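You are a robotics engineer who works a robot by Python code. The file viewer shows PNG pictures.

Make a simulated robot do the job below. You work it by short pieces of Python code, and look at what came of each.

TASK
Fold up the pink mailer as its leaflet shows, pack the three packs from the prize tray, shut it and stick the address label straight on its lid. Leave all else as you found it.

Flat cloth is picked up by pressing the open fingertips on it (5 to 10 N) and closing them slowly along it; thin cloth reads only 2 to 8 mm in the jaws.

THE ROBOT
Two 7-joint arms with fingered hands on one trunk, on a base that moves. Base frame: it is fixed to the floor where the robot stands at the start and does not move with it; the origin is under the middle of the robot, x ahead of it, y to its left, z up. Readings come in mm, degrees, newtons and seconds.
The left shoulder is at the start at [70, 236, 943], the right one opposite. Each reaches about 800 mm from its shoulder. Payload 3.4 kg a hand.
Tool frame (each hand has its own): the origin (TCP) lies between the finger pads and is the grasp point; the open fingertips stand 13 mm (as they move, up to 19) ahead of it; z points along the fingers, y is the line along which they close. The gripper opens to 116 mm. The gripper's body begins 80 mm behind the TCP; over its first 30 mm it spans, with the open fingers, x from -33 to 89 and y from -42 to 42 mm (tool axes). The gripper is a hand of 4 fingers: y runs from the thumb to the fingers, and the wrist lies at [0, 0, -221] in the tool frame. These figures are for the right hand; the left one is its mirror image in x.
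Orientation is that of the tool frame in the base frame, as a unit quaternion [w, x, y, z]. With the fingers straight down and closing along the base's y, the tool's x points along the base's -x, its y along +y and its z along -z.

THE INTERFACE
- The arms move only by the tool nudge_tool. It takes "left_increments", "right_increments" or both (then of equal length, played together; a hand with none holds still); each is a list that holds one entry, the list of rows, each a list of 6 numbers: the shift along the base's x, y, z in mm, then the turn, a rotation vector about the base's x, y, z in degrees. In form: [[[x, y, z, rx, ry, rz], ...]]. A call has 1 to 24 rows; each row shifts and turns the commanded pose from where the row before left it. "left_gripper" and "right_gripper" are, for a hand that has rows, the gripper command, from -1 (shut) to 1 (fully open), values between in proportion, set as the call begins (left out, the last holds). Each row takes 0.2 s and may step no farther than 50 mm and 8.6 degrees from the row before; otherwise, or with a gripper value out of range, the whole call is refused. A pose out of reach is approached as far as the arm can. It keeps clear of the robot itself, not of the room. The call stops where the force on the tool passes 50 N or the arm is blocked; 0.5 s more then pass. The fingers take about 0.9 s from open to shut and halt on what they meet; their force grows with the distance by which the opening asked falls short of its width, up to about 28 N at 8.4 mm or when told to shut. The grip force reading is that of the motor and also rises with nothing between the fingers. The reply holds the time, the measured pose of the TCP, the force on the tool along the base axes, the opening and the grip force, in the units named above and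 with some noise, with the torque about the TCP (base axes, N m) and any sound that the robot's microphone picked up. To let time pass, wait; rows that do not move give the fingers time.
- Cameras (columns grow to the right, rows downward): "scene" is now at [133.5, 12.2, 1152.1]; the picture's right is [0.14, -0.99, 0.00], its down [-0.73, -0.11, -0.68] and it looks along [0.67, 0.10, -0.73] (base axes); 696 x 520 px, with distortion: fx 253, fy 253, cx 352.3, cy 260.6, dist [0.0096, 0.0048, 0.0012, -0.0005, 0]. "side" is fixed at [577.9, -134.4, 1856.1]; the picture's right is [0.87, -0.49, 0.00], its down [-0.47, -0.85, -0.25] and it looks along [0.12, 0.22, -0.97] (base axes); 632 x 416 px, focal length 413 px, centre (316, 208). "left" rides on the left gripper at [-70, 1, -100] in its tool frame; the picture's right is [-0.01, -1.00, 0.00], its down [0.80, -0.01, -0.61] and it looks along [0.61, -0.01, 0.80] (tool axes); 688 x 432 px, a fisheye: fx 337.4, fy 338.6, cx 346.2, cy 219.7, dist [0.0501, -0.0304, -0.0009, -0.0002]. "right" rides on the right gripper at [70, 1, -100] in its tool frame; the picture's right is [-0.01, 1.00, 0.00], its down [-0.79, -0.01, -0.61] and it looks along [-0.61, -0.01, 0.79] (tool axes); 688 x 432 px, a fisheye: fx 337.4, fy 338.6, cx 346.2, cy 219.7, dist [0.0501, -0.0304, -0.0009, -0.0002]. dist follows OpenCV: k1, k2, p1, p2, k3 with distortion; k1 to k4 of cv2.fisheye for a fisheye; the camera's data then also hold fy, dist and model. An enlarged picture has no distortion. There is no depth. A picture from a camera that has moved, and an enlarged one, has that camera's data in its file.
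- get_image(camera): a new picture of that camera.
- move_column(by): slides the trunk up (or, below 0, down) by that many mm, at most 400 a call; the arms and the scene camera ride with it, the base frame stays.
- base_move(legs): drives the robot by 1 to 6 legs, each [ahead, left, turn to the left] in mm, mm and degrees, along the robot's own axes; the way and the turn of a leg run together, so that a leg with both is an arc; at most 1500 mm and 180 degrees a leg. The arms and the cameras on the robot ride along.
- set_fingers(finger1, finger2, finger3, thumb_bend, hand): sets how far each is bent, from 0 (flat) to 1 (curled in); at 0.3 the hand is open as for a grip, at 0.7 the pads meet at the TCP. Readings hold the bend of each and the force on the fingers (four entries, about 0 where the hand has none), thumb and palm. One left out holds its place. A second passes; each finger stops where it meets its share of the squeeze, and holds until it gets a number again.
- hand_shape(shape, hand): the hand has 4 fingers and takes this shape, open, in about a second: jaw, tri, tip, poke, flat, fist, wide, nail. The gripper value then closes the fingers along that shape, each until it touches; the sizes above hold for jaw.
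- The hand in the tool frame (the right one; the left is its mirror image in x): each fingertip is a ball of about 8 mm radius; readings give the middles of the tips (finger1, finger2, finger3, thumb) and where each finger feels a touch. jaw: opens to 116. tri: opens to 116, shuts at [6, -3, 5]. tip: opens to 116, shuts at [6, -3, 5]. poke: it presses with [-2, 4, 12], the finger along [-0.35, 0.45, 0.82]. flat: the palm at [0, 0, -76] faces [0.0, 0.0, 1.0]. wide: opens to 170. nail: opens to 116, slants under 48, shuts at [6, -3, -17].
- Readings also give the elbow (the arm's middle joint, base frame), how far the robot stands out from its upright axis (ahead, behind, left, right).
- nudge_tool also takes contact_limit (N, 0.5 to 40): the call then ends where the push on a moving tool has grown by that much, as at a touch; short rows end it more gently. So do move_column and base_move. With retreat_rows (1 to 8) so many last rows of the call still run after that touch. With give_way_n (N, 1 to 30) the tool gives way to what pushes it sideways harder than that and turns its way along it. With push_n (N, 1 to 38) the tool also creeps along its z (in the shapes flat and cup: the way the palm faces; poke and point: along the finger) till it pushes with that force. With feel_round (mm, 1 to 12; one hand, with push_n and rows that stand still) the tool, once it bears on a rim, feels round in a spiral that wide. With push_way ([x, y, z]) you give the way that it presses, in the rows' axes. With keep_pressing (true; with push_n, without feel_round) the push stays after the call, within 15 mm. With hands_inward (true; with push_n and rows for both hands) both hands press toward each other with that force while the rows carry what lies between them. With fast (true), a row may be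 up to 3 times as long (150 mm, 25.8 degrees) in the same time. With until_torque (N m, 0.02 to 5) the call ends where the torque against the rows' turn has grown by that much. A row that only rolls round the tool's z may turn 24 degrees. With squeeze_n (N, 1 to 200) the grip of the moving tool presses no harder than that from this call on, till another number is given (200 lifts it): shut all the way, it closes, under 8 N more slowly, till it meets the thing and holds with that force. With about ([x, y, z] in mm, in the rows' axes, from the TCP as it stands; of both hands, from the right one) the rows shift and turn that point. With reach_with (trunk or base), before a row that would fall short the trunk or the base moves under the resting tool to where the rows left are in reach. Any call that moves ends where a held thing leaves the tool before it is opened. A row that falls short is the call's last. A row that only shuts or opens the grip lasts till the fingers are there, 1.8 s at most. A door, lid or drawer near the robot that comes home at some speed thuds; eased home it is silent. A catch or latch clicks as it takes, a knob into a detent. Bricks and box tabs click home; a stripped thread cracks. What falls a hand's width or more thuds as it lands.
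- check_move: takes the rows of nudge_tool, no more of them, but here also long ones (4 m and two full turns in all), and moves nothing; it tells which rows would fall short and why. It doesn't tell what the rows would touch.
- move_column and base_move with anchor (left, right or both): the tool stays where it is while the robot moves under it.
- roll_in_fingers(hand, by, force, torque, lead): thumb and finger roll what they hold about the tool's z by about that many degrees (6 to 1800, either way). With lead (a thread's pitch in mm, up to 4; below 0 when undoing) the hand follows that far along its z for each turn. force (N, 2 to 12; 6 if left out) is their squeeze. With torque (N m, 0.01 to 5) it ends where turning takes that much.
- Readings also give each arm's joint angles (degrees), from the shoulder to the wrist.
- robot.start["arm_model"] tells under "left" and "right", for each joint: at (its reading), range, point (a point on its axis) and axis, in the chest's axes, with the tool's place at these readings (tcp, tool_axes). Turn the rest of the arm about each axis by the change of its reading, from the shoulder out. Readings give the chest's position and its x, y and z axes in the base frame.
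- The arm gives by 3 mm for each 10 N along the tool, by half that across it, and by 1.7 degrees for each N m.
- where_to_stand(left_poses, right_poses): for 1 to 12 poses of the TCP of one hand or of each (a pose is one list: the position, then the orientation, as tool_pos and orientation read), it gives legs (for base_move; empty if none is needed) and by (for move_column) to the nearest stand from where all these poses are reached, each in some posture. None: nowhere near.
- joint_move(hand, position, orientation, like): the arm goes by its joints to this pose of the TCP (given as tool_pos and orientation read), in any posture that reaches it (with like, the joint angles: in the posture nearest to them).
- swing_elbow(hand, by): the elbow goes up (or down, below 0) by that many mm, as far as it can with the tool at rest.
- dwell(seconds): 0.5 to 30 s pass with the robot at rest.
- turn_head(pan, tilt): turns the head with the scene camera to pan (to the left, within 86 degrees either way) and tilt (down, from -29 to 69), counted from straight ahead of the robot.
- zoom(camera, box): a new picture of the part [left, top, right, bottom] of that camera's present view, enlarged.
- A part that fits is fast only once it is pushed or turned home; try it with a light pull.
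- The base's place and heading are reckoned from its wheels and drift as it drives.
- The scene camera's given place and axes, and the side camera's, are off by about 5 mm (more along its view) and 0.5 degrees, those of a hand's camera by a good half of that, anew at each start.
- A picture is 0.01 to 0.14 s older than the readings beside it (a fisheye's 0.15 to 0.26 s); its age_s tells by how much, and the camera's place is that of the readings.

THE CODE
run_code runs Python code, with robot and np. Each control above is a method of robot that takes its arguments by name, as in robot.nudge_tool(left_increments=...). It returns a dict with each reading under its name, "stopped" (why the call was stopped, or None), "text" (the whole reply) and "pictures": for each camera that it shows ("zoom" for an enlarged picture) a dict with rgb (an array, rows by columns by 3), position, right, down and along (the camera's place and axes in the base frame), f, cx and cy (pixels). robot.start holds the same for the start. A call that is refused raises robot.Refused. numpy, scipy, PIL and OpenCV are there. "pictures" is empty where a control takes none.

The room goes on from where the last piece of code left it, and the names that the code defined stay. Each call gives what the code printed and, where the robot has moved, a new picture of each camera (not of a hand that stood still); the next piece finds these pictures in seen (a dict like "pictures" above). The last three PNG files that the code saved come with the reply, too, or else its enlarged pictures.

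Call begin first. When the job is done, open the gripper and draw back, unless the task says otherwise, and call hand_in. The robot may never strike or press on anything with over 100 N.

Request:
begin()

```text
The code runs in /workdir/runs/start0.
t: 0.0
left_tool_pos: [368.0, 185.0, 1072.8]
left_orientation: [-0.001, 0.0, 1.0, 0.0]
left_ft_force: [-0.9, -0.1, 0.0]
left_torque: [-0.01, 0.0, -0.02]
left_gripper_width: 115.8
left_grasp_force: 0.1
left_shape: jaw
left_bend: [0.3, 0.3, 0.3, 0.3]
left_finger forces: [0.0, 0.0, 0.1, 0.1, 0.1, 0.1]
left_fingertips: [[-18.9, 65.6, 5.1], [18.9, 66.2, 6.1], [18.4, -65.2, 4.6], [-19.3, -65.4, 4.7]]
left_joint angles: [152.6, 37.1, -107.7, 85.4, -41.7, 115.2, -38.4]
left_elbow: [185.7, 378.7, 1148.3]
right_tool_pos: [335.9, -95.6, 1104.9]
right_orientation: [-0.001, 0.001, 1.0, 0.001]
right_ft_force: [0.4, 0.6, 0.2]
right_torque: [-0.02, 0.0, -0.03]
right_gripper_width: 115.6
right_grasp_force: 0.0
right_shape: jaw
right_bend: [0.3, 0.3, 0.3, 0.3]
right_finger forces: [0.1, 0.0, 0.0, 0.0, 0.0, 0.1]
right_fingertips: [[19.0, 66.0, 4.3], [-18.9, 65.7, 4.8], [-18.8, -66.4, 5.3], [18.6, -65.9, 5.3]]
right_joint angles: [153.8, 23.7, -101.9, 77.9, 145.8, -115.2, -28.8]
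right_elbow: [191.3, -319.3, 1174.2]
trunk travel left (down, up): [-450.0, 490.0]
robot x, y, heading: [3.4, -0.7, -0.1]
stands out: [464.0, 263.0, 453.0, 391.0]
chest position: [2.2, 0.8, 942.8]
chest axes: [[1.0, 0.0, -0.002], [0.0, 1.0, -0.0003], [0.002, 0.0003, 1.0]]
head pan, tilt: [8.3, 47.1]
at 0 s; pictures: scene, right, left, side
```

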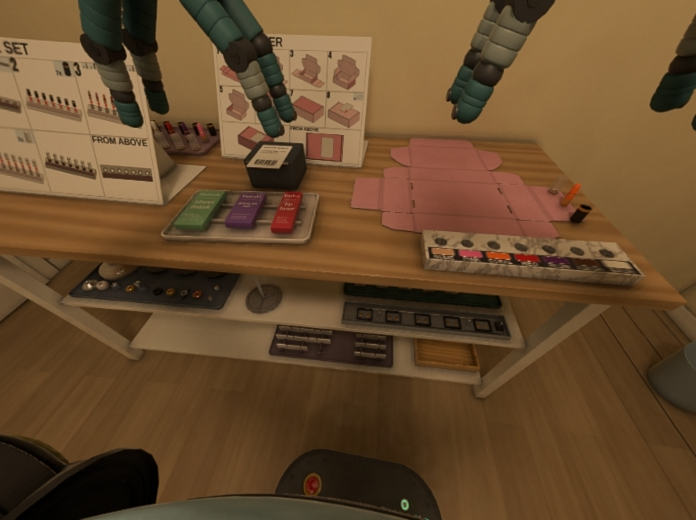

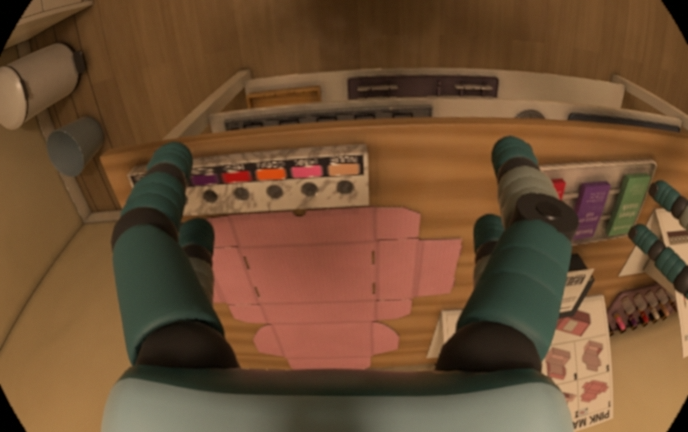

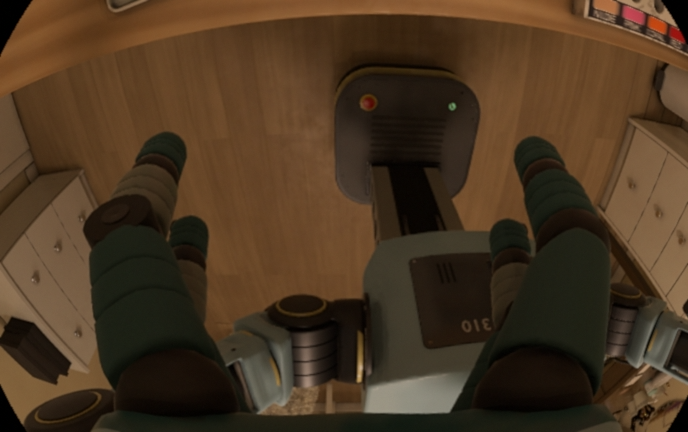

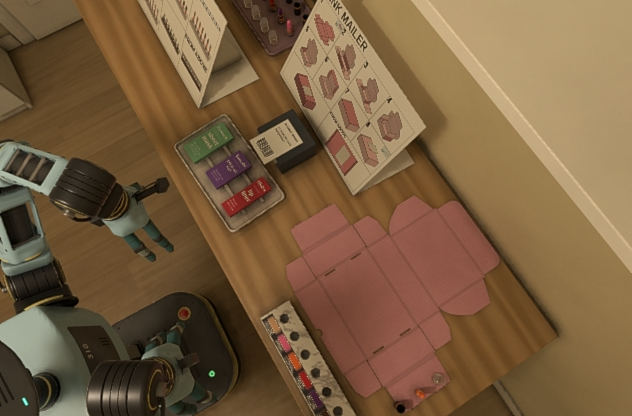

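```python
from PIL import Image
import cv2, json
print(robot.start.keys())
print({k:(v if k!='rgb' else v.shape) for k,v in robot.start['pictures']['side'].items()})
print(robot.start['arm_model'])
r=robot.zoom(camera='side',box=[275,0,435,200]); Image.fromarray(r['pictures']['zoom']['rgb']).save('a.png'); print(r['text'])
r=robot.zoom(camera='side',box=[270,180,520,416]); Image.fromarray(r['pictures']['zoom']['rgb']).save('b.png')
r=robot.zoom(camera='side',box=[165,95,335,245]); Image.fromarray(r['pictures']['zoom']['rgb']).save('c.png')
```

```text
dict_keys(['stopped', 'text', 't', 'left_tool_pos', 'left_orientation', 'left_ft_force', 'left_torque', 'left_gripper_width', 'left_grasp_force', 'left_shape', 'left_bend', 'left_finger forces', 'left_fingertips', 'left_joint angles', 'left_elbow', 'right_tool_pos', 'right_orientation', 'right_ft_force', 'right_torque', 'right_gripper_width', 'right_grasp_force', 'right_shape', 'right_bend', 'right_finger forces', 'right_fingertips', 'right_joint angles', 'right_elbow', 'trunk travel left (down, up)', 'robot x, y, heading', 'stands out', 'chest position', 'chest axes', 'head pan, tilt', 'pictures', 'arm_model'])
{'position': array([ 577.9, -134.4, 1856.1]), 'right': array([ 0.8743, -0.4853,  0.    ]), 'down': array([-0.4695, -0.8458, -0.2534]), 'along': array([ 0.123 ,  0.2216, -0.9674]), 'f': 413.1, 'cx': 316.0, 'cy': 208.0, 'age_s': 0.131, 'rgb': (416, 632, 3)}
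{'left': {'at': [152.56, 37.14, -107.69, 85.39, -41.74, 115.18, -38.44], 'range': [[-66.0, 170.0], [-23.0, 147.0], [-147.0, 147.0], [2.0, 144.0], [-164.0, 164.0], [-115.0, 115.0], [-172.0, 172.0]], 'point': [[68.1, 168.9, 0.3], [68.1, 235.8, 0.3], [98.1, 285.3, 58.4], [183.5, 379.1, 204.7], [247.3, 329.2, 265.5], [363.2, 183.0, 353.7], [363.4, 183.0, 298.7]], 'axis': [[0.0, -1.0, -0.0003], [-0.8884, -0.0002, 0.4591], [-0.366, -0.6035, -0.7084], [0.7621, 0.2424, -0.6003], [-0.5617, 0.7087, -0.427], [0.783, 0.622, 0.0023], [-0.0028, -0.0002, 1.0]], 'slides': [False, False, False, False, False, False, False], 'tcp': [363.8, 183.0, 132.2], 'tool_axes': [[-1.0, -0.0004, -0.0028], [-0.0004, 1.0, 0.0002], [0.0028, 0.0002, -1.0]]}, 'right': {'at': [153.81, 23.66, -101.94, 77.91, 145.83, -115.17, -28.81], 'range': [[-66.0, 170.0], [-23.0, 147.0], [-147.0, 147.0], [2.0, 144.0], [-164.0, 164.0], [-115.0, 115.0], [-172.0, 172.0]], 'point': [[68.1, -169.5, 0.2], [68.1, -236.4, 0.1], [101.1, -269.4, 67.6], [188.5, -320.6, 232.6], [239.8, -260.3, 295.7], [329.6, -96.8, 384.2], [329.8, -96.8, 329.2]], 'axis': [[0.0, -1.0, -0.0003], [0.8982, 0.0001, -0.4395], [0.4025, -0.4016, 0.8226], [-0.8423, 0.1894, 0.5047], [0.4348, 0.792, 0.4286], [0.8758, -0.4827, 0.0033], [0.0047, 0.0016, -1.0]], 'slides': [False, False, False, False, False, False, False], 'tcp': [330.6, -96.5, 162.8], 'tool_axes': [[-1.0, 0.0009, -0.0047], [0.0009, 1.0, 0.0016], [0.0047, 0.0016, -1.0]]}}
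2.08 times; it has an f, cx and cy of its own
at 0 s; pictures: a.png, b.png, c.png
```

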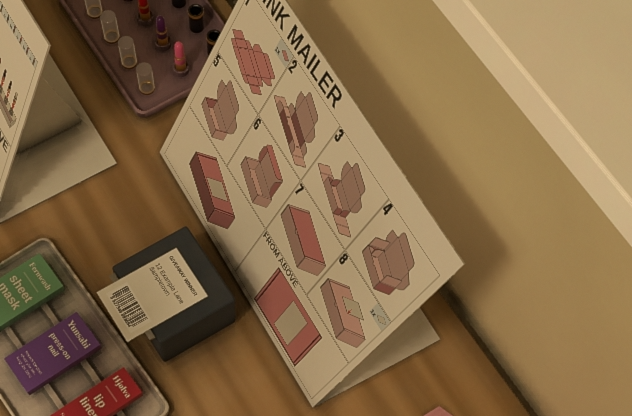

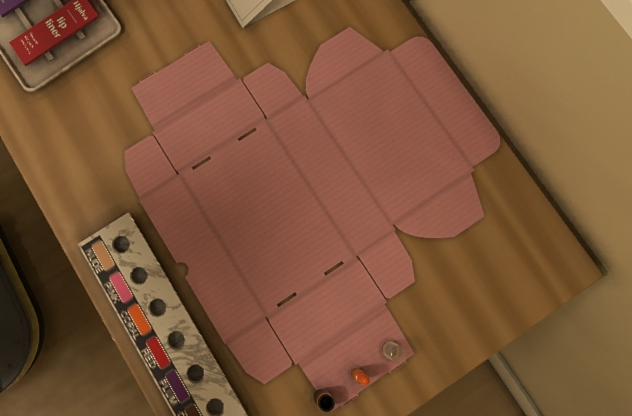

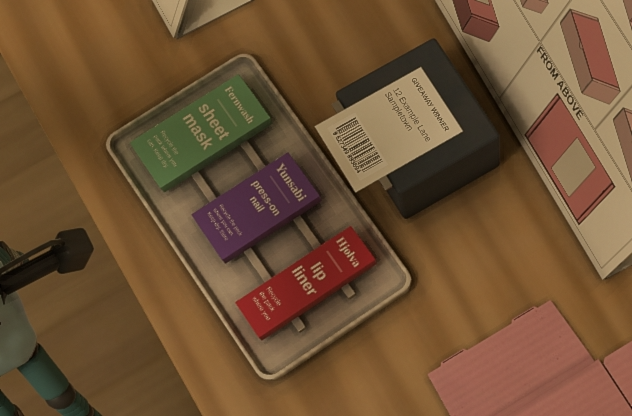

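```python
def Z(cam,box,name):
    r=robot.zoom(camera=cam,box=box); p=r['pictures']['zoom']; Image.fromarray(p['rgb']).save(name); return p
z1=Z('scene',[500,150,640,255],'a.png')
z2=Z('side',[370,350,470,416],'b.png')
z3=Z('scene',[205,25,385,175],'c.png')
print({k:v for k,v in z1.items() if k!='rgb'})
print({k:v for k,v in robot.start['pictures']['scene'].items() if k!='rgb'})
print({k:v for k,v in robot.start['pictures']['right'].items() if k!='rgb'})
```

```text
{'position': array([ 133.5,   12.2, 1152.1]), 'right': array([ 0.1442, -0.9896,  0.    ]), 'down': array([-0.7262, -0.1058, -0.6793]), 'along': array([ 0.6722,  0.0979, -0.7339]), 'f': 1251.4, 'cx': -715.0, 'cy': 545.2, 'age_s': 0.125}
{'position': array([ 133.5,   12.2, 1152.1]), 'right': array([ 0.1442, -0.9896,  0.    ]), 'down': array([-0.7262, -0.1058, -0.6793]), 'along': array([ 0.6722,  0.0979, -0.7339]), 'f': 253.0, 'cx': 352.3, 'cy': 260.6, 'fy': 253.0, 'dist': array([ 0.0096,  0.0048,  0.0012, -0.0005,  0.    ]), 'model': 'radial', 'age_s': 0.125}
{'position': array([ 265.6,  -94.6, 1203.5]), 'right': array([1.17e-02, 1.00e+00, 9.00e-04]), 'down': array([ 0.7951, -0.0099,  0.6064]), 'along': array([ 0.6063, -0.0065, -0.7952]), 'f': 337.4, 'cx': 346.2, 'cy': 219.7, 'fy': 338.6, 'dist': array([ 0.0501, -0.0304, -0.0009, -0.0002]), 'model': 'fisheye', 'age_s': 0.17}
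at 0 s; pictures: a.png, b.png, c.png
```

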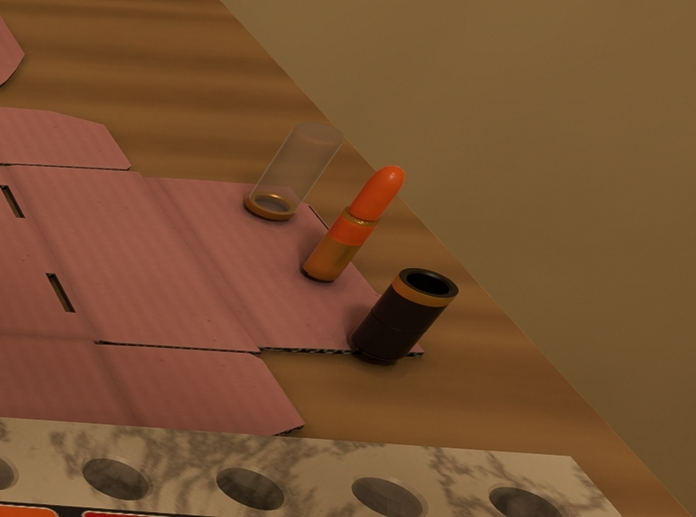

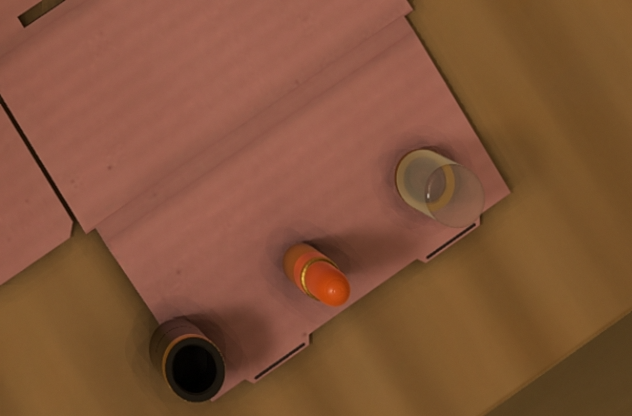

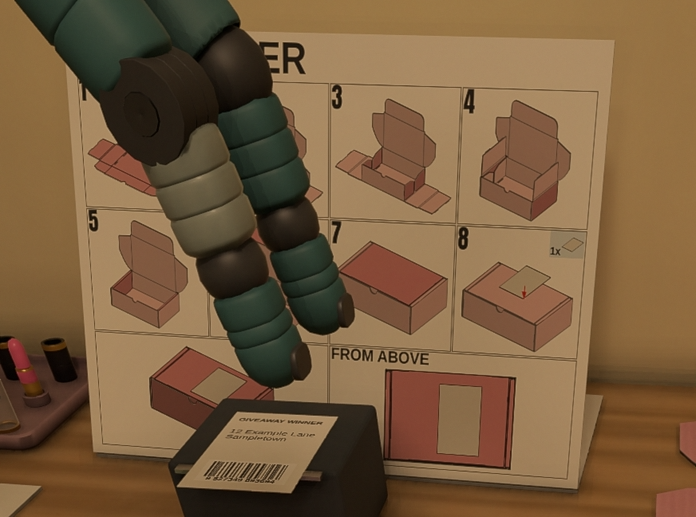

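```python
from scipy.spatial.transform import Rotation as Rot
import time
def q2R(q): return Rot.from_quat([q[1],q[2],q[3],q[0]])
def R2q(R):
    x,y,z,w=R.as_quat(); return [w,x,y,z]
def ray(p,u,v):
    f=p['f']; fy=p.get('fy',f)
    if 'dist' in p and p.get('model')=='fisheye':
        K=np.array([[f,0,p['cx']],[0,fy,p['cy']],[0,0,1.]])
        x,y=cv2.fisheye.undistortPoints(np.array([[[u,v]]],float),K,np.array(p['dist'],float))[0,0]
    elif 'dist' in p:
        K=np.array([[f,0,p['cx']],[0,fy,p['cy']],[0,0,1.]])
        x,y=cv2.undistortPoints(np.array([[[u,v]]],float),K,np.array(p['dist'],float))[0,0]
    else:
        x=(u-p['cx'])/f; y=(v-p['cy'])/fy
    d=np.array(p['along'])+x*np.array(p['right'])+y*np.array(p['down'])
    return np.array(p['position'],float),d/np.linalg.norm(d)
def onz(p,u,v,z):
    o,d=ray(p,u,v); return o+d*(z-o[2])/d[2]
def tri(*obs):
    A=np.zeros((3,3));b=np.zeros(3);rs=[]
    for p,u,v in obs:
        o,d=ray(p,u,v);M=np.eye(3)-np.outer(d,d);A+=M;b+=M@o;rs.append((o,M))
    X=np.linalg.solve(A,b)
    return X.round(1),[round(float(np.linalg.norm(M@(X-o))),1) for o,M in rs]
def proj(p,X):
    X=np.atleast_2d(np.array(X,float))-np.array(p['position'])
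    c=np.stack([X@np.array(p['right']),X@np.array(p['down']),X@np.array(p['along'])],1)
    f=p['f']; fy=p.get('fy',f);K=np.array([[f,0,p['cx']],[0,fy,p['cy']],[0,0,1.]])
    if p.get('model')=='fisheye':
        return cv2.fisheye.projectPoints(c[:,None,:],np.zeros(3),np.zeros(3),K,np.array(p['dist'],float))[0][:,0]
    return cv2.projectPoints(c,np.zeros(3),np.zeros(3),K,np.array(p.get('dist',np.zeros(5)),float))[0][:,0]
np.set_printoptions(precision=1,suppress=True,linewidth=160)
r=robot.nudge_tool(left_increments=[[[-10,40,0,0,0,0]]*5])
print(r['text'])
z3=Z('scene',[205,25,385,175],'a.png')
z4=Z('scene',[212,45,302,130],'b.png')
z5=Z('scene',[285,45,375,130],'c.png')
```

```text
t: 1.8
left_tool_pos: [346.6, 269.5, 1071.1]
left_orientation: [-0.001, 0.0, 1.0, 0.0]
left_ft_force: [-0.4, -0.1, 0.0]
left_torque: [-0.01, 0.01, 0.01]
left_gripper_width: 115.8
left_grasp_force: 0.1
left_shape: jaw
left_bend: [0.3, 0.3, 0.3, 0.3]
left_finger forces: [0.1, 0.0, 0.0, 0.0, 0.1, 0.0]
left_fingertips: [[-18.9, 65.6, 5.1], [18.9, 66.2, 6.1], [18.4, -65.2, 4.6], [-19.3, -65.4, 4.7]]
left_joint angles: [169.2, 46.1, -128.0, 90.9, -40.2, 115.6, -51.8]
left_elbow: [126.9, 416.0, 1142.3]
left hand out of reach, approached as far as the arm can: row 3 (row 3: joint 1, 6 at its end (1 is at the shoulder); short by 35.0 mm and 0.0 degrees)
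right_tool_pos: [336.0, -95.1, 1104.6]
right_orientation: [-0.001, 0.001, 1.0, 0.0]
right_ft_force: [-0.8, 0.8, 0.2]
right_torque: [0.03, 0.01, -0.01]
right_gripper_width: 115.6
right_grasp_force: 0.1
right_shape: jaw
right_bend: [0.3, 0.3, 0.3, 0.3]
right_finger forces: [0.0, 0.0, 0.0, 0.0, 0.1, 0.0]
right_fingertips: [[19.0, 66.0, 4.3], [-18.9, 65.7, 4.8], [-18.8, -66.4, 5.3], [18.6, -65.9, 5.3]]
right_joint angles: [153.7, 23.6, -102.0, 77.8, 145.8, -115.2, -28.8]
right_elbow: [190.8, -320.2, 1176.5]
left joints allow a turn about the tool's z of: [120.0, -220.0]
trunk travel left (down, up): [-450.0, 490.0]
robot x, y, heading: [3.4, -0.7, -0.1]
stands out: [442.0, 263.0, 495.0, 390.0]
chest position: [2.0, 1.1, 942.5]
chest axes: [[1.0, 0.0, -0.0018], [0.0, 1.0, -0.0006], [0.0018, 0.0006, 1.0]]
head pan, tilt: [8.3, 47.1]
at 2 s; pictures: scene, left, side, a.png, b.png, c.png
```

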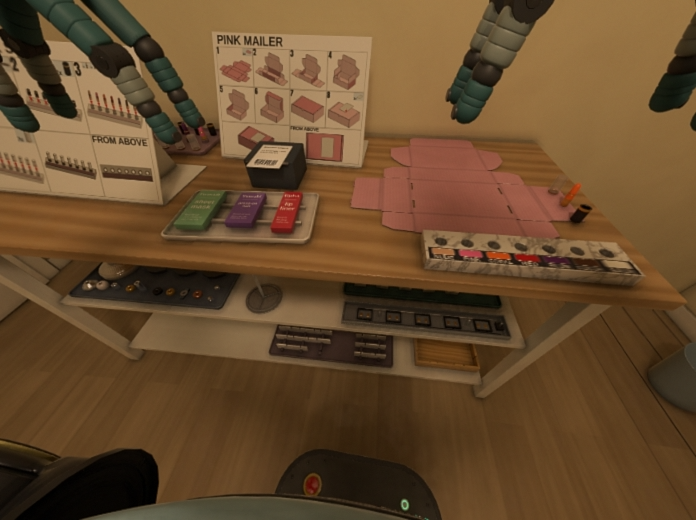

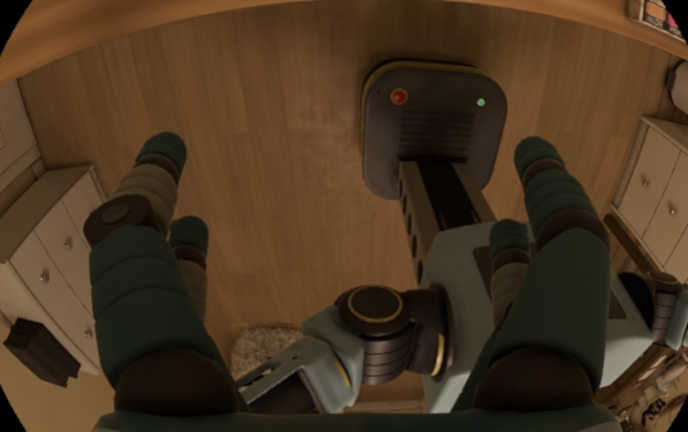

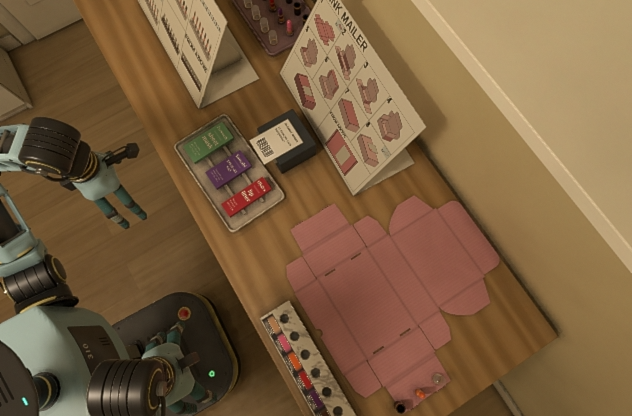

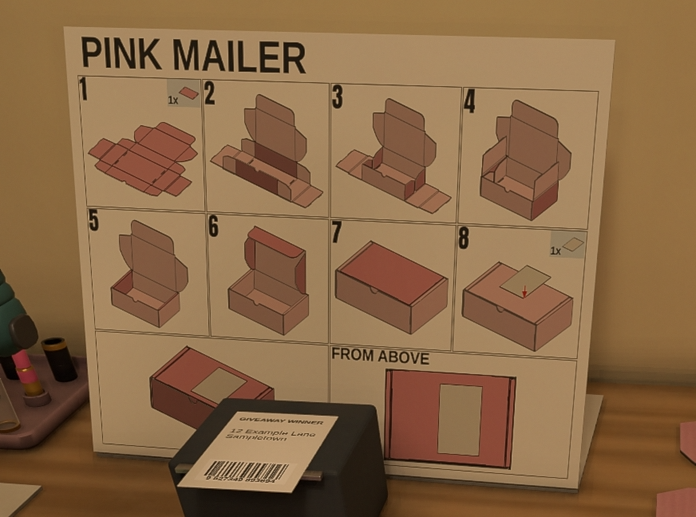

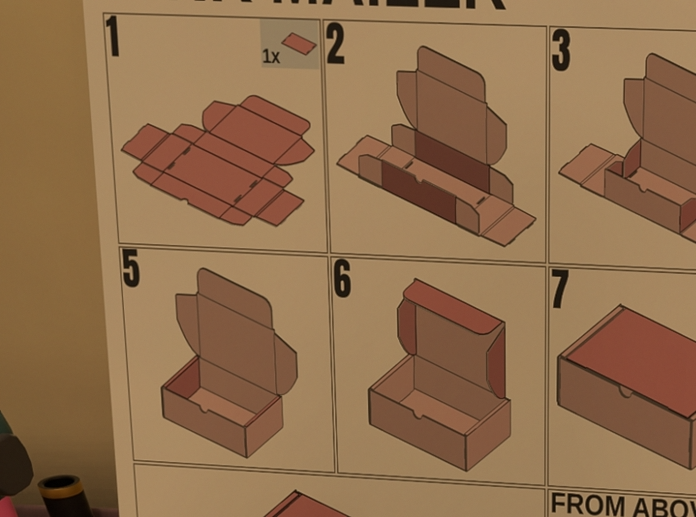

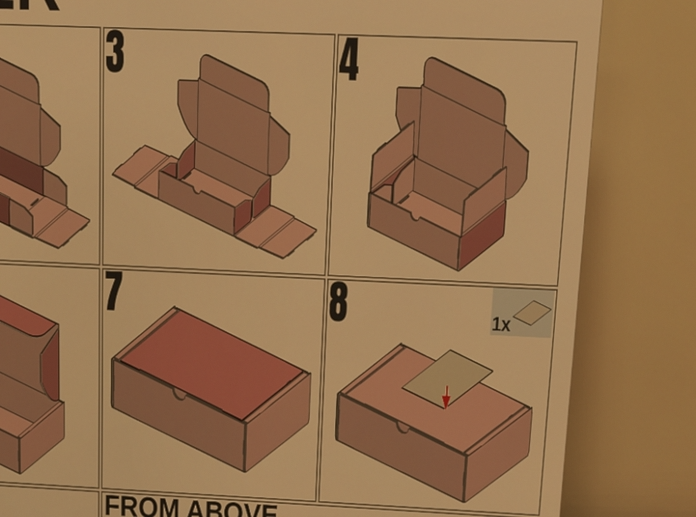

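```python
z5=Z('scene',[225,118,365,172],'a.png')
zS=Z('side',[270,180,520,416],'b.png')
zC=Z('scene',[340,125,600,290],'c.png')
```

```text
at 2 s; pictures: a.png, b.png, c.png
```

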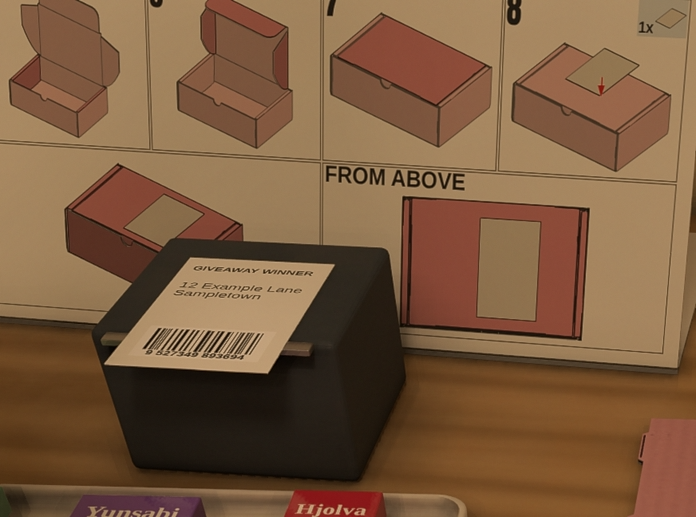

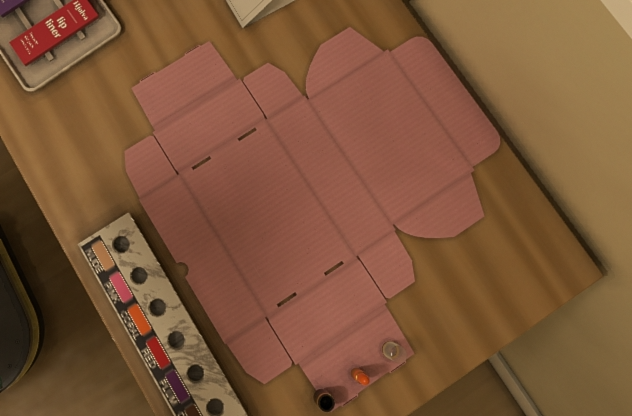

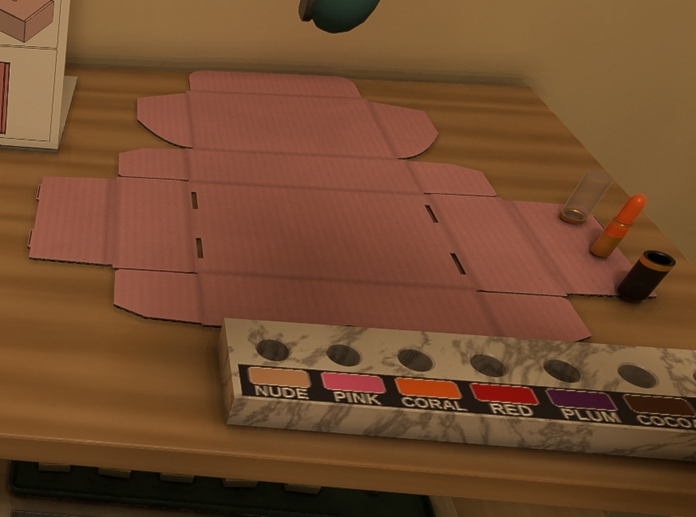

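```python
pairs={'slotLfar':((247,134),(194,200)),'slotLnear':((201,163),(199,247)),'slotRfar':((333,268),(431,213)),'slotRnear':((287,299),(458,263)),
'Lflap far':((209,42),(43,177)),'Lflap near':((133,88),(29,259)),'Rflap near':((338,410),(657,296)),'dustL':((351,27),(138,98)),'dustR':((484,216),(438,133)),'earFR':((265,384),(591,338))}
for k,(a,b) in pairs.items(): print(k,tri((zS,*a),(zC,*b)))
def topdown(p,z,x0,x1,y0,y1,s=2.0,grid=50,name=None):
    # image up = +x, left = +y
    H=int((x1-x0)*s);W=int((y1-y0)*s)
    xs=x1-(np.arange(H)+.5)/s; ys=y1-(np.arange(W)+.5)/s
    X=np.stack([np.repeat(xs,W),np.tile(ys,H),np.full(H*W,z)],1)
    uv=proj(p,X).reshape(H,W,2).astype(np.float32)
    im=cv2.remap(np.ascontiguousarray(p['rgb']),uv[...,0],uv[...,1],cv2.INTER_CUBIC)
    im=np.clip(im.astype(float)*1.35,0,255).astype(np.uint8)
    if grid:
        ov=im.copy()
        for x in np.arange(np.ceil(x0/grid)*grid,x1,grid):
            v=int((x1-x)*s);cv2.line(ov,(0,v),(W,v),(0,255,255),1)
        for y in np.arange(np.ceil(y0/grid)*grid,y1,grid):
            u=int((y1-y)*s);cv2.line(ov,(u,0),(u,H),(0,255,255),1)
        im=cv2.addWeighted(im,.75,ov,.25,0)
        for x in np.arange(np.ceil(x0/grid)*grid,x1,grid):
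            v=int((x1-x)*s);cv2.putText(im,str(int(x)),(2,v-2),0,.4,(255,255,0),1)
        for y in np.arange(np.ceil(y0/grid)*grid,y1,grid):
            u=int((y1-y)*s);cv2.putText(im,str(int(y)),(u+2,12),0,.4,(255,255,0),1)
    if name: Image.fromarray(im).save(name)
    return im
```

```text
slotLfar (array([739.5, -54.4, 800.8]), [1.0, 1.0])
slotLnear (array([660.5, -58.1, 801.2]), [0.6, 0.6])
slotRfar (array([ 749. , -273.9,  800.6]), [1.5, 1.5])
slotRnear (array([ 671.8, -278.3,  799.4]), [1.8, 1.8])
Lflap far (array([760. ,  93.8, 801.4]), [0.1, 0.1])
Lflap near (array([627.2,  88.1, 796.7]), [0.1, 0.1])
Rflap near (array([ 657.9, -433.8,  792.7]), [3.4, 3.4])
dustL (array([958.9,   8.7, 801.2]), [1.4, 1.4])
dustR (array([ 977.7, -333.2,  776.1]), [13.7, 13.7])
earFR (array([ 589.9, -357. ,  795.6]), [1.7, 1.7])
at 2 s; pictures: none, as the robot has not moved
```

```python
side0=robot.get_image(camera='side')['pictures']['side']
topdown(side0,798,440,1100,-600,600,s=1.1,name='a.png')
topdown(zS,800,540,1080,-480,130,s=2,name='b.png');
```

```text
at 2 s; pictures: a.png, b.png
```

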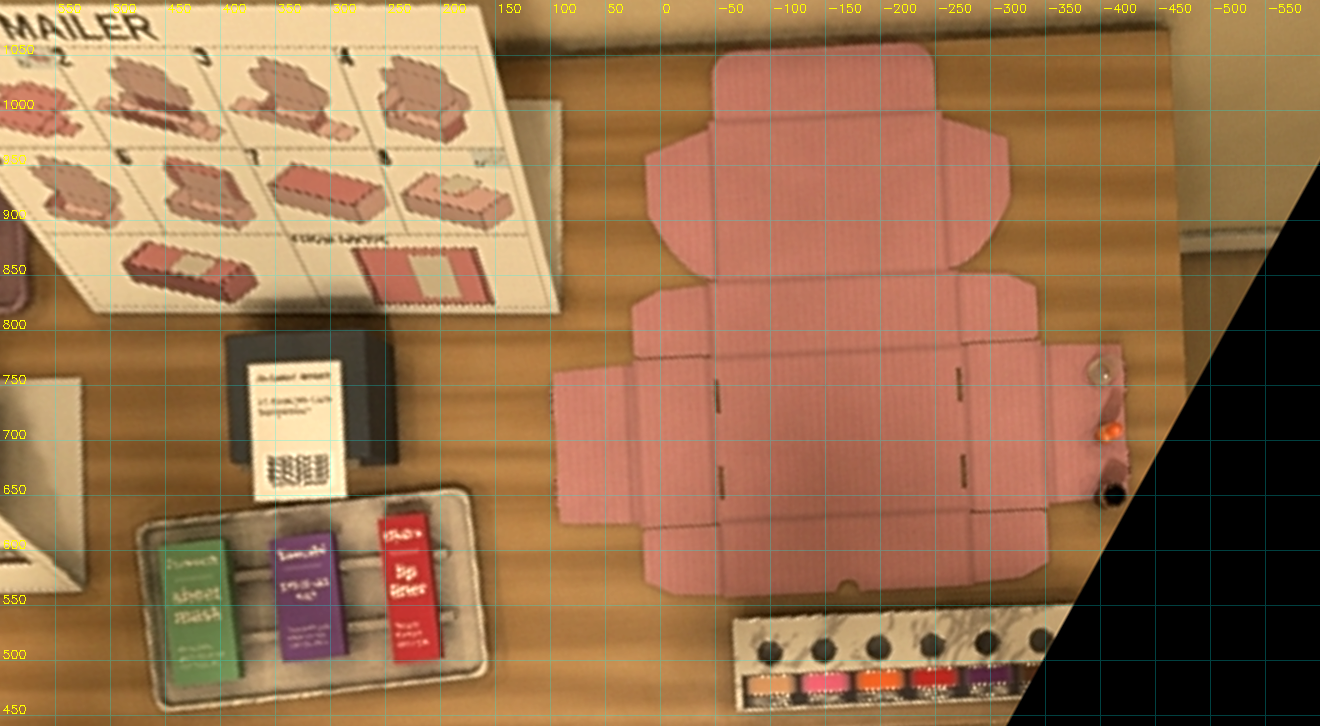

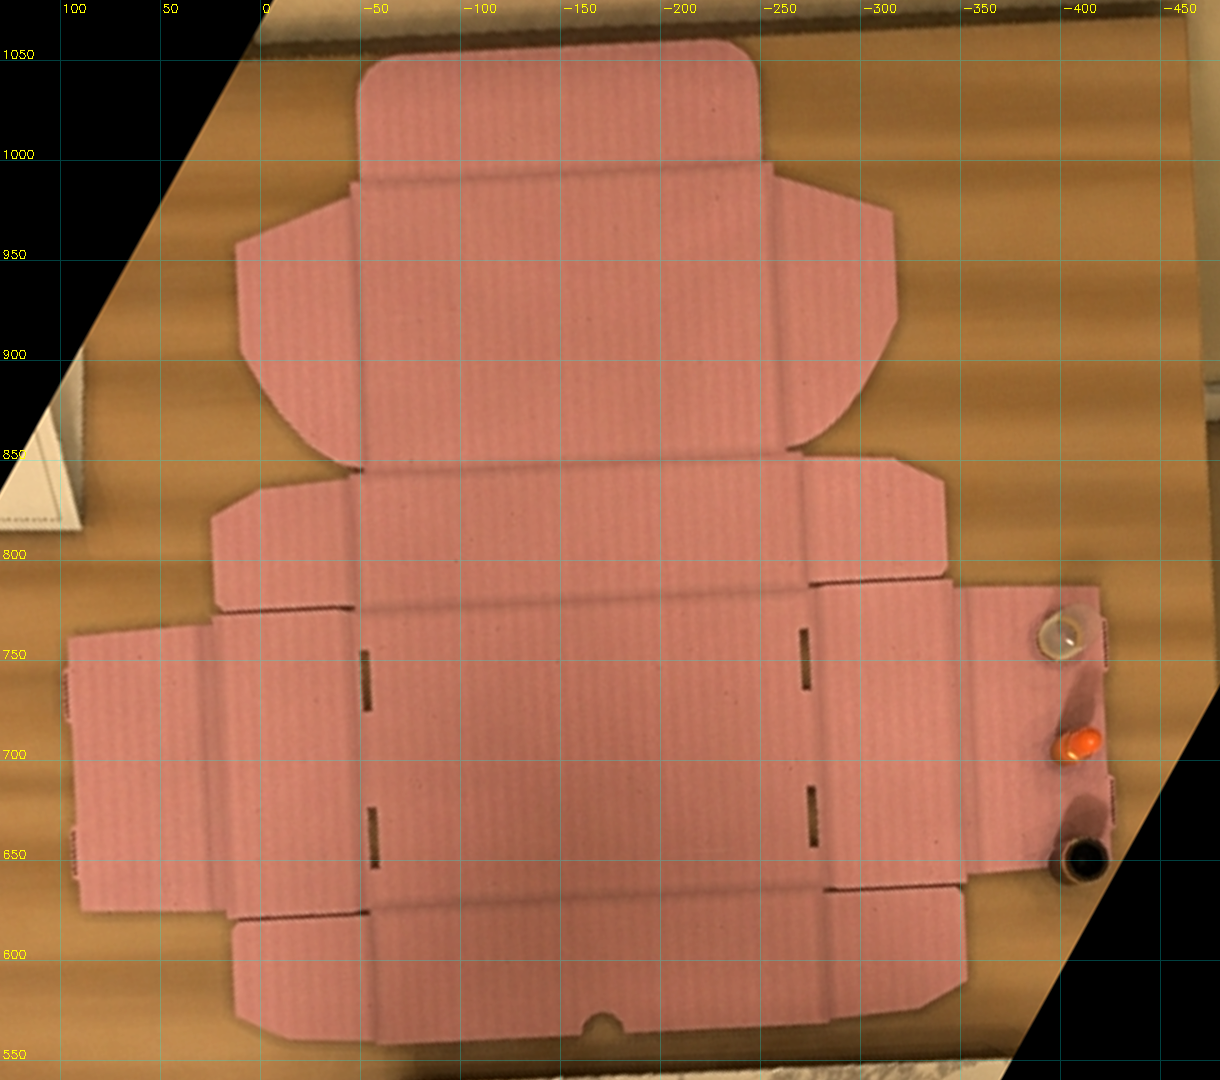

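```python
sc0=robot.get_image(camera='scene')['pictures']['scene']
print('red btn',tri((side0,184,313),(sc0,312,484)))
print('green',tri((side0,212,374),(sc0,404,504)))
for uv in [(315,450),(345,450),(400,463)]: print('base front',onz(sc0,*uv,250))
for uv in [(0,253),(200,268),(400,287),(600,303),(685,303),(538,142)]: print('table edge',onz(sc0,*uv,797))
print('leg',onz(sc0,483,396,0),onz(sc0,134,358,0))
print('lip top',tri((z1,393,172),(z2,330,285)))
print('black top',tri((z1,428,283),(z2,194,370)))
print('clear top',tri((z1,317,134),(z2,454,196)))
print('lip base',onz(z1,324,268,800),onz(z2,305,263,800))
print('black base',onz(z1,380,343,800),onz(z2,178,346,800))
print('clear base',onz(z1,271,205,803),onz(z2,425,178,803))
print('palette',tri((zS,130,213),(zC,225,319)))
za=Z('scene',[440,40,520,130],'a.png')
topdown(sc0,797,380,1100,-600,900,s=.9,name='b.png');
```

```text
red btn (array([145.1, 121.5, 235.7]), [2.0, 2.0])
green (array([ 141.9, -126.4,  220.5]), [2.3, 2.3])
base front [215.8 131.6 250. ]
base front [228.   46.8 250. ]
base front [ 222. -109.  250.]
table edge [382.7 725.3 797. ]
table edge [399.5 336.2 797. ]
table edge [408.5 -31.5 797. ]
table edge [ 424.1 -355.6  797. ]
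table edge [ 444.9 -486.7  797. ]
table edge [1082.8 -475.8  797. ]
leg [ 513.5 -478.4    0. ] [ 452.5 1057.5    0. ]
lip top (array([ 701.3, -401.7,  855.6]), [2.7, 2.7])
black top (array([ 646.3, -406.2,  835. ]), [1.6, 1.6])
clear top (array([ 759.1, -401.1,  842. ]), [1.7, 1.7])
lip base [ 708.5 -410.4  800. ] [ 705.6 -403.   800. ]
black base [ 650.1 -411.4  800. ] [ 648.7 -404.2  800. ]
clear base [ 758.5 -402.9  803. ] [ 760.9 -399.2  803. ]
palette (array([538.9, -71.4, 822. ]), [0.3, 0.3])
at 2 s; pictures: a.png, b.png
```

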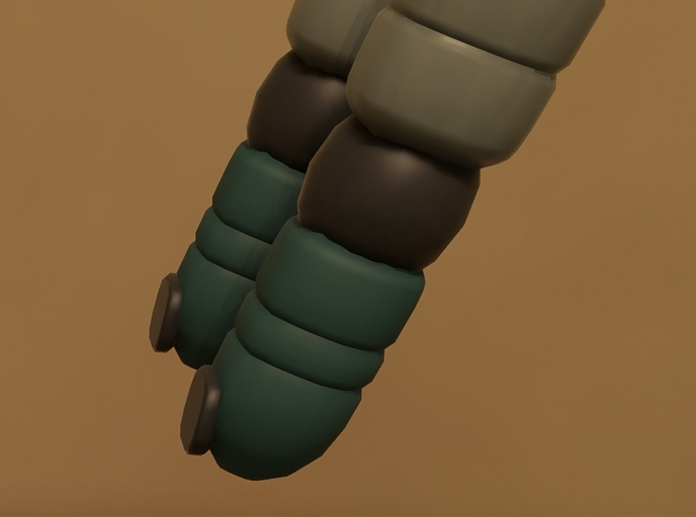

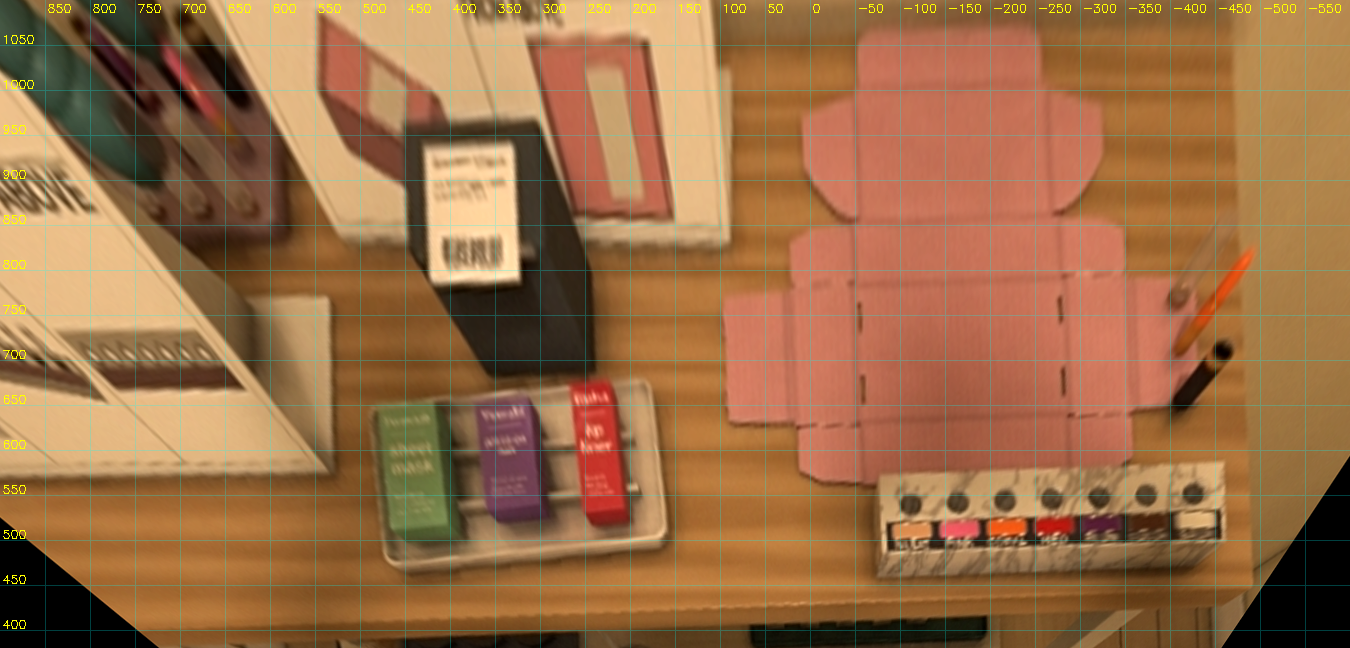

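```python
r=robot.move_column(by=230)
robot.turn_head(pan=-70,tilt=45)
p=robot.get_image(camera='scene')['pictures']['scene'];Image.fromarray(p['rgb']).save('a.png'); scR=p
r=robot.turn_head(pan=-10,tilt=50)
print(r['text'])
```

```text
t: 8.8
left_tool_pos: [347.6, 268.8, 1301.2]
left_orientation: [-0.001, 0.0, 1.0, -0.001]
left_ft_force: [-1.2, 0.3, -0.2]
left_torque: [0.01, 0.01, -0.01]
left_gripper_width: 115.8
left_grasp_force: 0.0
left_shape: jaw
left_bend: [0.3, 0.3, 0.3, 0.3]
left_finger forces: [0.1, 0.0, 0.0, 0.1, 0.0, 0.0]
left_fingertips: [[-18.9, 65.6, 5.1], [18.9, 66.2, 6.1], [18.4, -65.2, 4.6], [-19.3, -65.4, 4.7]]
left_joint angles: [169.6, 45.7, -128.4, 90.5, -39.9, 115.7, -52.0]
left_elbow: [128.5, 418.0, 1374.0]
right_tool_pos: [336.4, -96.1, 1334.2]
right_orientation: [-0.001, 0.001, 1.0, 0.0]
right_ft_force: [-0.8, -0.8, -0.6]
right_torque: [0.03, -0.01, 0.01]
right_gripper_width: 115.6
right_grasp_force: 0.0
right_shape: jaw
right_bend: [0.3, 0.3, 0.3, 0.3]
right_finger forces: [0.0, 0.0, 0.0, 0.1, 0.1, 0.1]
right_fingertips: [[19.0, 66.0, 4.3], [-18.9, 65.7, 4.8], [-18.8, -66.4, 5.3], [18.6, -65.9, 5.3]]
right_joint angles: [153.8, 23.5, -101.8, 77.5, 145.8, -115.5, -28.8]
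right_elbow: [191.0, -320.4, 1408.1]
trunk travel left (down, up): [-680.0, 260.0]
robot x, y, heading: [3.4, -0.7, -0.1]
stands out: [442.0, 263.0, 494.0, 390.0]
chest position: [1.7, 1.5, 1170.8]
chest axes: [[1.0, 0.0, -0.0018], [0.0, 1.0, -0.0006], [0.0018, 0.0006, 1.0]]
head pan, tilt: [-10.0, 49.9]
at 9 s; pictures: scene, right, left, side, a.png
```

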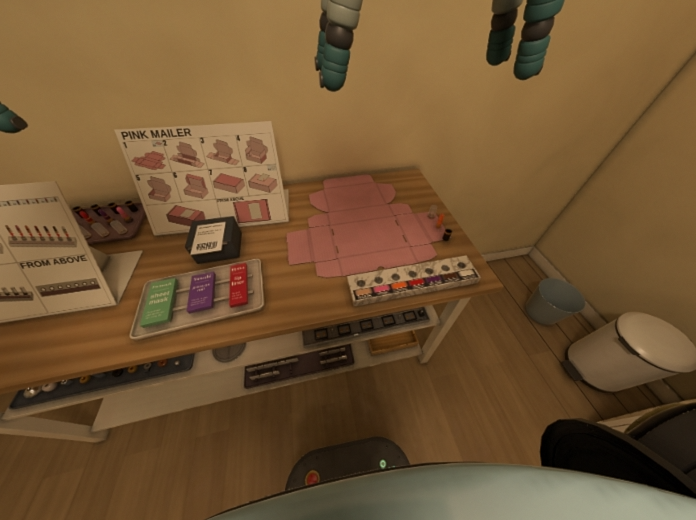

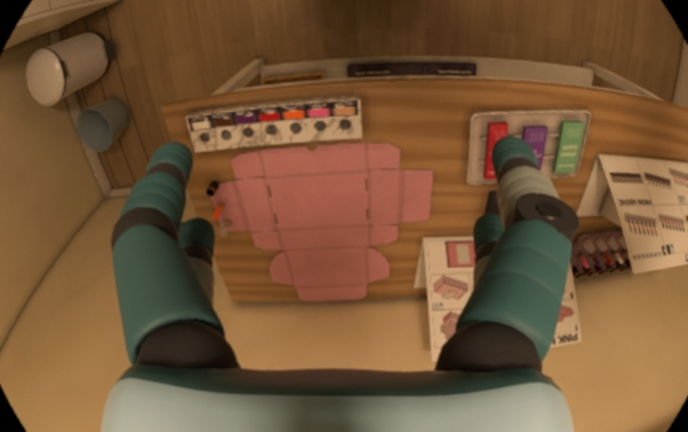

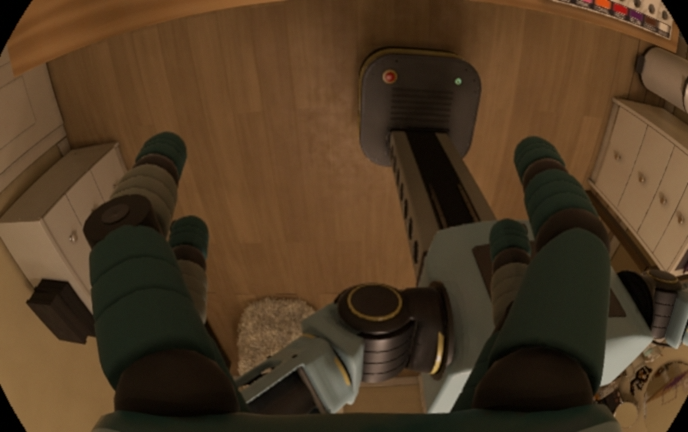

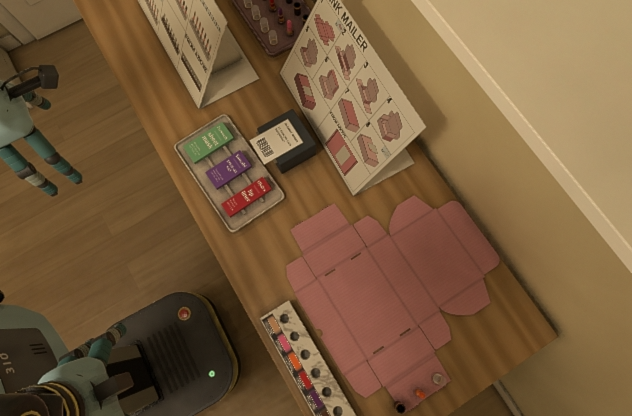

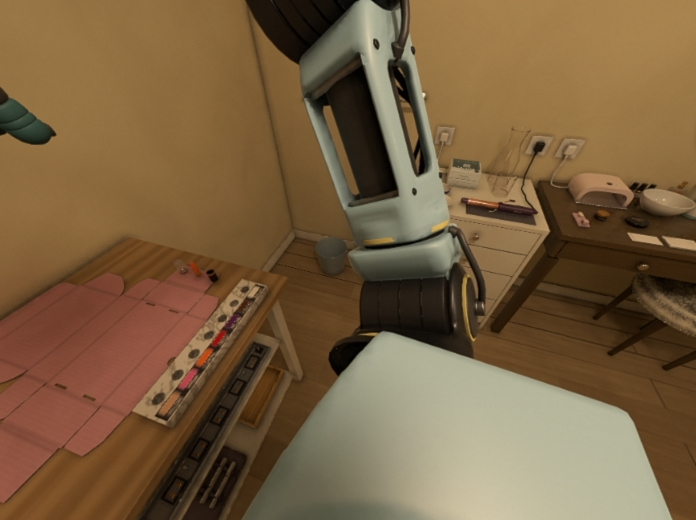

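```python
S={}
def upd(r):
    S.clear(); S.update({k:v for k,v in r.items() if k!='pictures'}); return r
def brief(r,h=None):
    out=[]
    for hh in (['left','right'] if h is None else [h]):
        R=q2R(r[hh+'_orientation']).as_matrix()
        out.append(f"{hh[0].upper()} p={np.round(r[hh+'_tool_pos'],1)} z={np.round(R[:,2],2).tolist()} y={np.round(R[:,1],2).tolist()} F={r[hh+'_ft_force']} w={r[hh+'_gripper_width']} g={r[hh+'_grasp_force']} ff={r[hh+'_finger forces']}")
    known=('t:','left_','right_','trunk travel','robot x','stands out','chest ','head pan','left joints allow','right joints allow')
    ex=[l for l in r['text'].split('\n') if not l.startswith(known) or 'touch' in l]
    if r.get('stopped'): out.append('STOPPED '+str(r['stopped']))
    print('\n'.join(out+ex))
r=upd(robot.base_move(legs=[[150,-160,0]])); print(r['text'])
r=upd(robot.turn_head(pan=0,tilt=52))
```

```text
t: 11.4
left_tool_pos: [499.8, 110.5, 1299.0]
left_orientation: [-0.002, 0.003, 1.0, 0.0]
left_ft_force: [0.6, -0.4, 0.2]
left_torque: [0.01, 0.01, -0.02]
left_gripper_width: 115.8
left_grasp_force: 0.1
left_shape: jaw
left_bend: [0.3, 0.3, 0.3, 0.3]
left_finger forces: [0.0, 0.1, 0.0, 0.0, 0.0, 0.0]
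left_fingertips: [[-18.9, 65.6, 5.1], [18.9, 66.2, 6.1], [18.4, -65.2, 4.6], [-19.3, -65.4, 4.7]]
left_joint angles: [169.5, 45.7, -128.4, 90.6, -39.9, 115.6, -52.0]
left_elbow: [274.5, 261.9, 1375.1]
right_tool_pos: [484.3, -254.4, 1335.2]
right_orientation: [0.001, 0.003, 1.0, -0.001]
right_ft_force: [0.3, 0.8, -0.1]
right_torque: [0.0, 0.0, 0.0]
right_gripper_width: 115.6
right_grasp_force: 0.0
right_shape: jaw
right_bend: [0.3, 0.3, 0.3, 0.3]
right_finger forces: [0.0, 0.0, 0.0, 0.0, 0.1, 0.0]
right_fingertips: [[19.0, 66.0, 4.3], [-18.9, 65.7, 4.8], [-18.8, -66.4, 5.3], [18.6, -65.9, 5.3]]
right_joint angles: [153.7, 23.5, -101.8, 77.5, 145.8, -115.5, -28.9]
right_elbow: [339.7, -479.3, 1402.8]
trunk travel left (down, up): [-678.0, 262.0]
robot x, y, heading: [149.3, -155.8, -0.2]
stands out: [443.0, 263.0, 493.0, 390.0]
chest position: [151.6, -155.7, 1170.9]
chest axes: [[1.0, -0.0062, -0.0019], [0.0062, 1.0, -0.0006], [0.0019, 0.0005, 1.0]]
head pan, tilt: [-10.0, 49.9]
at 13 s; pictures: scene, right, left, side
```

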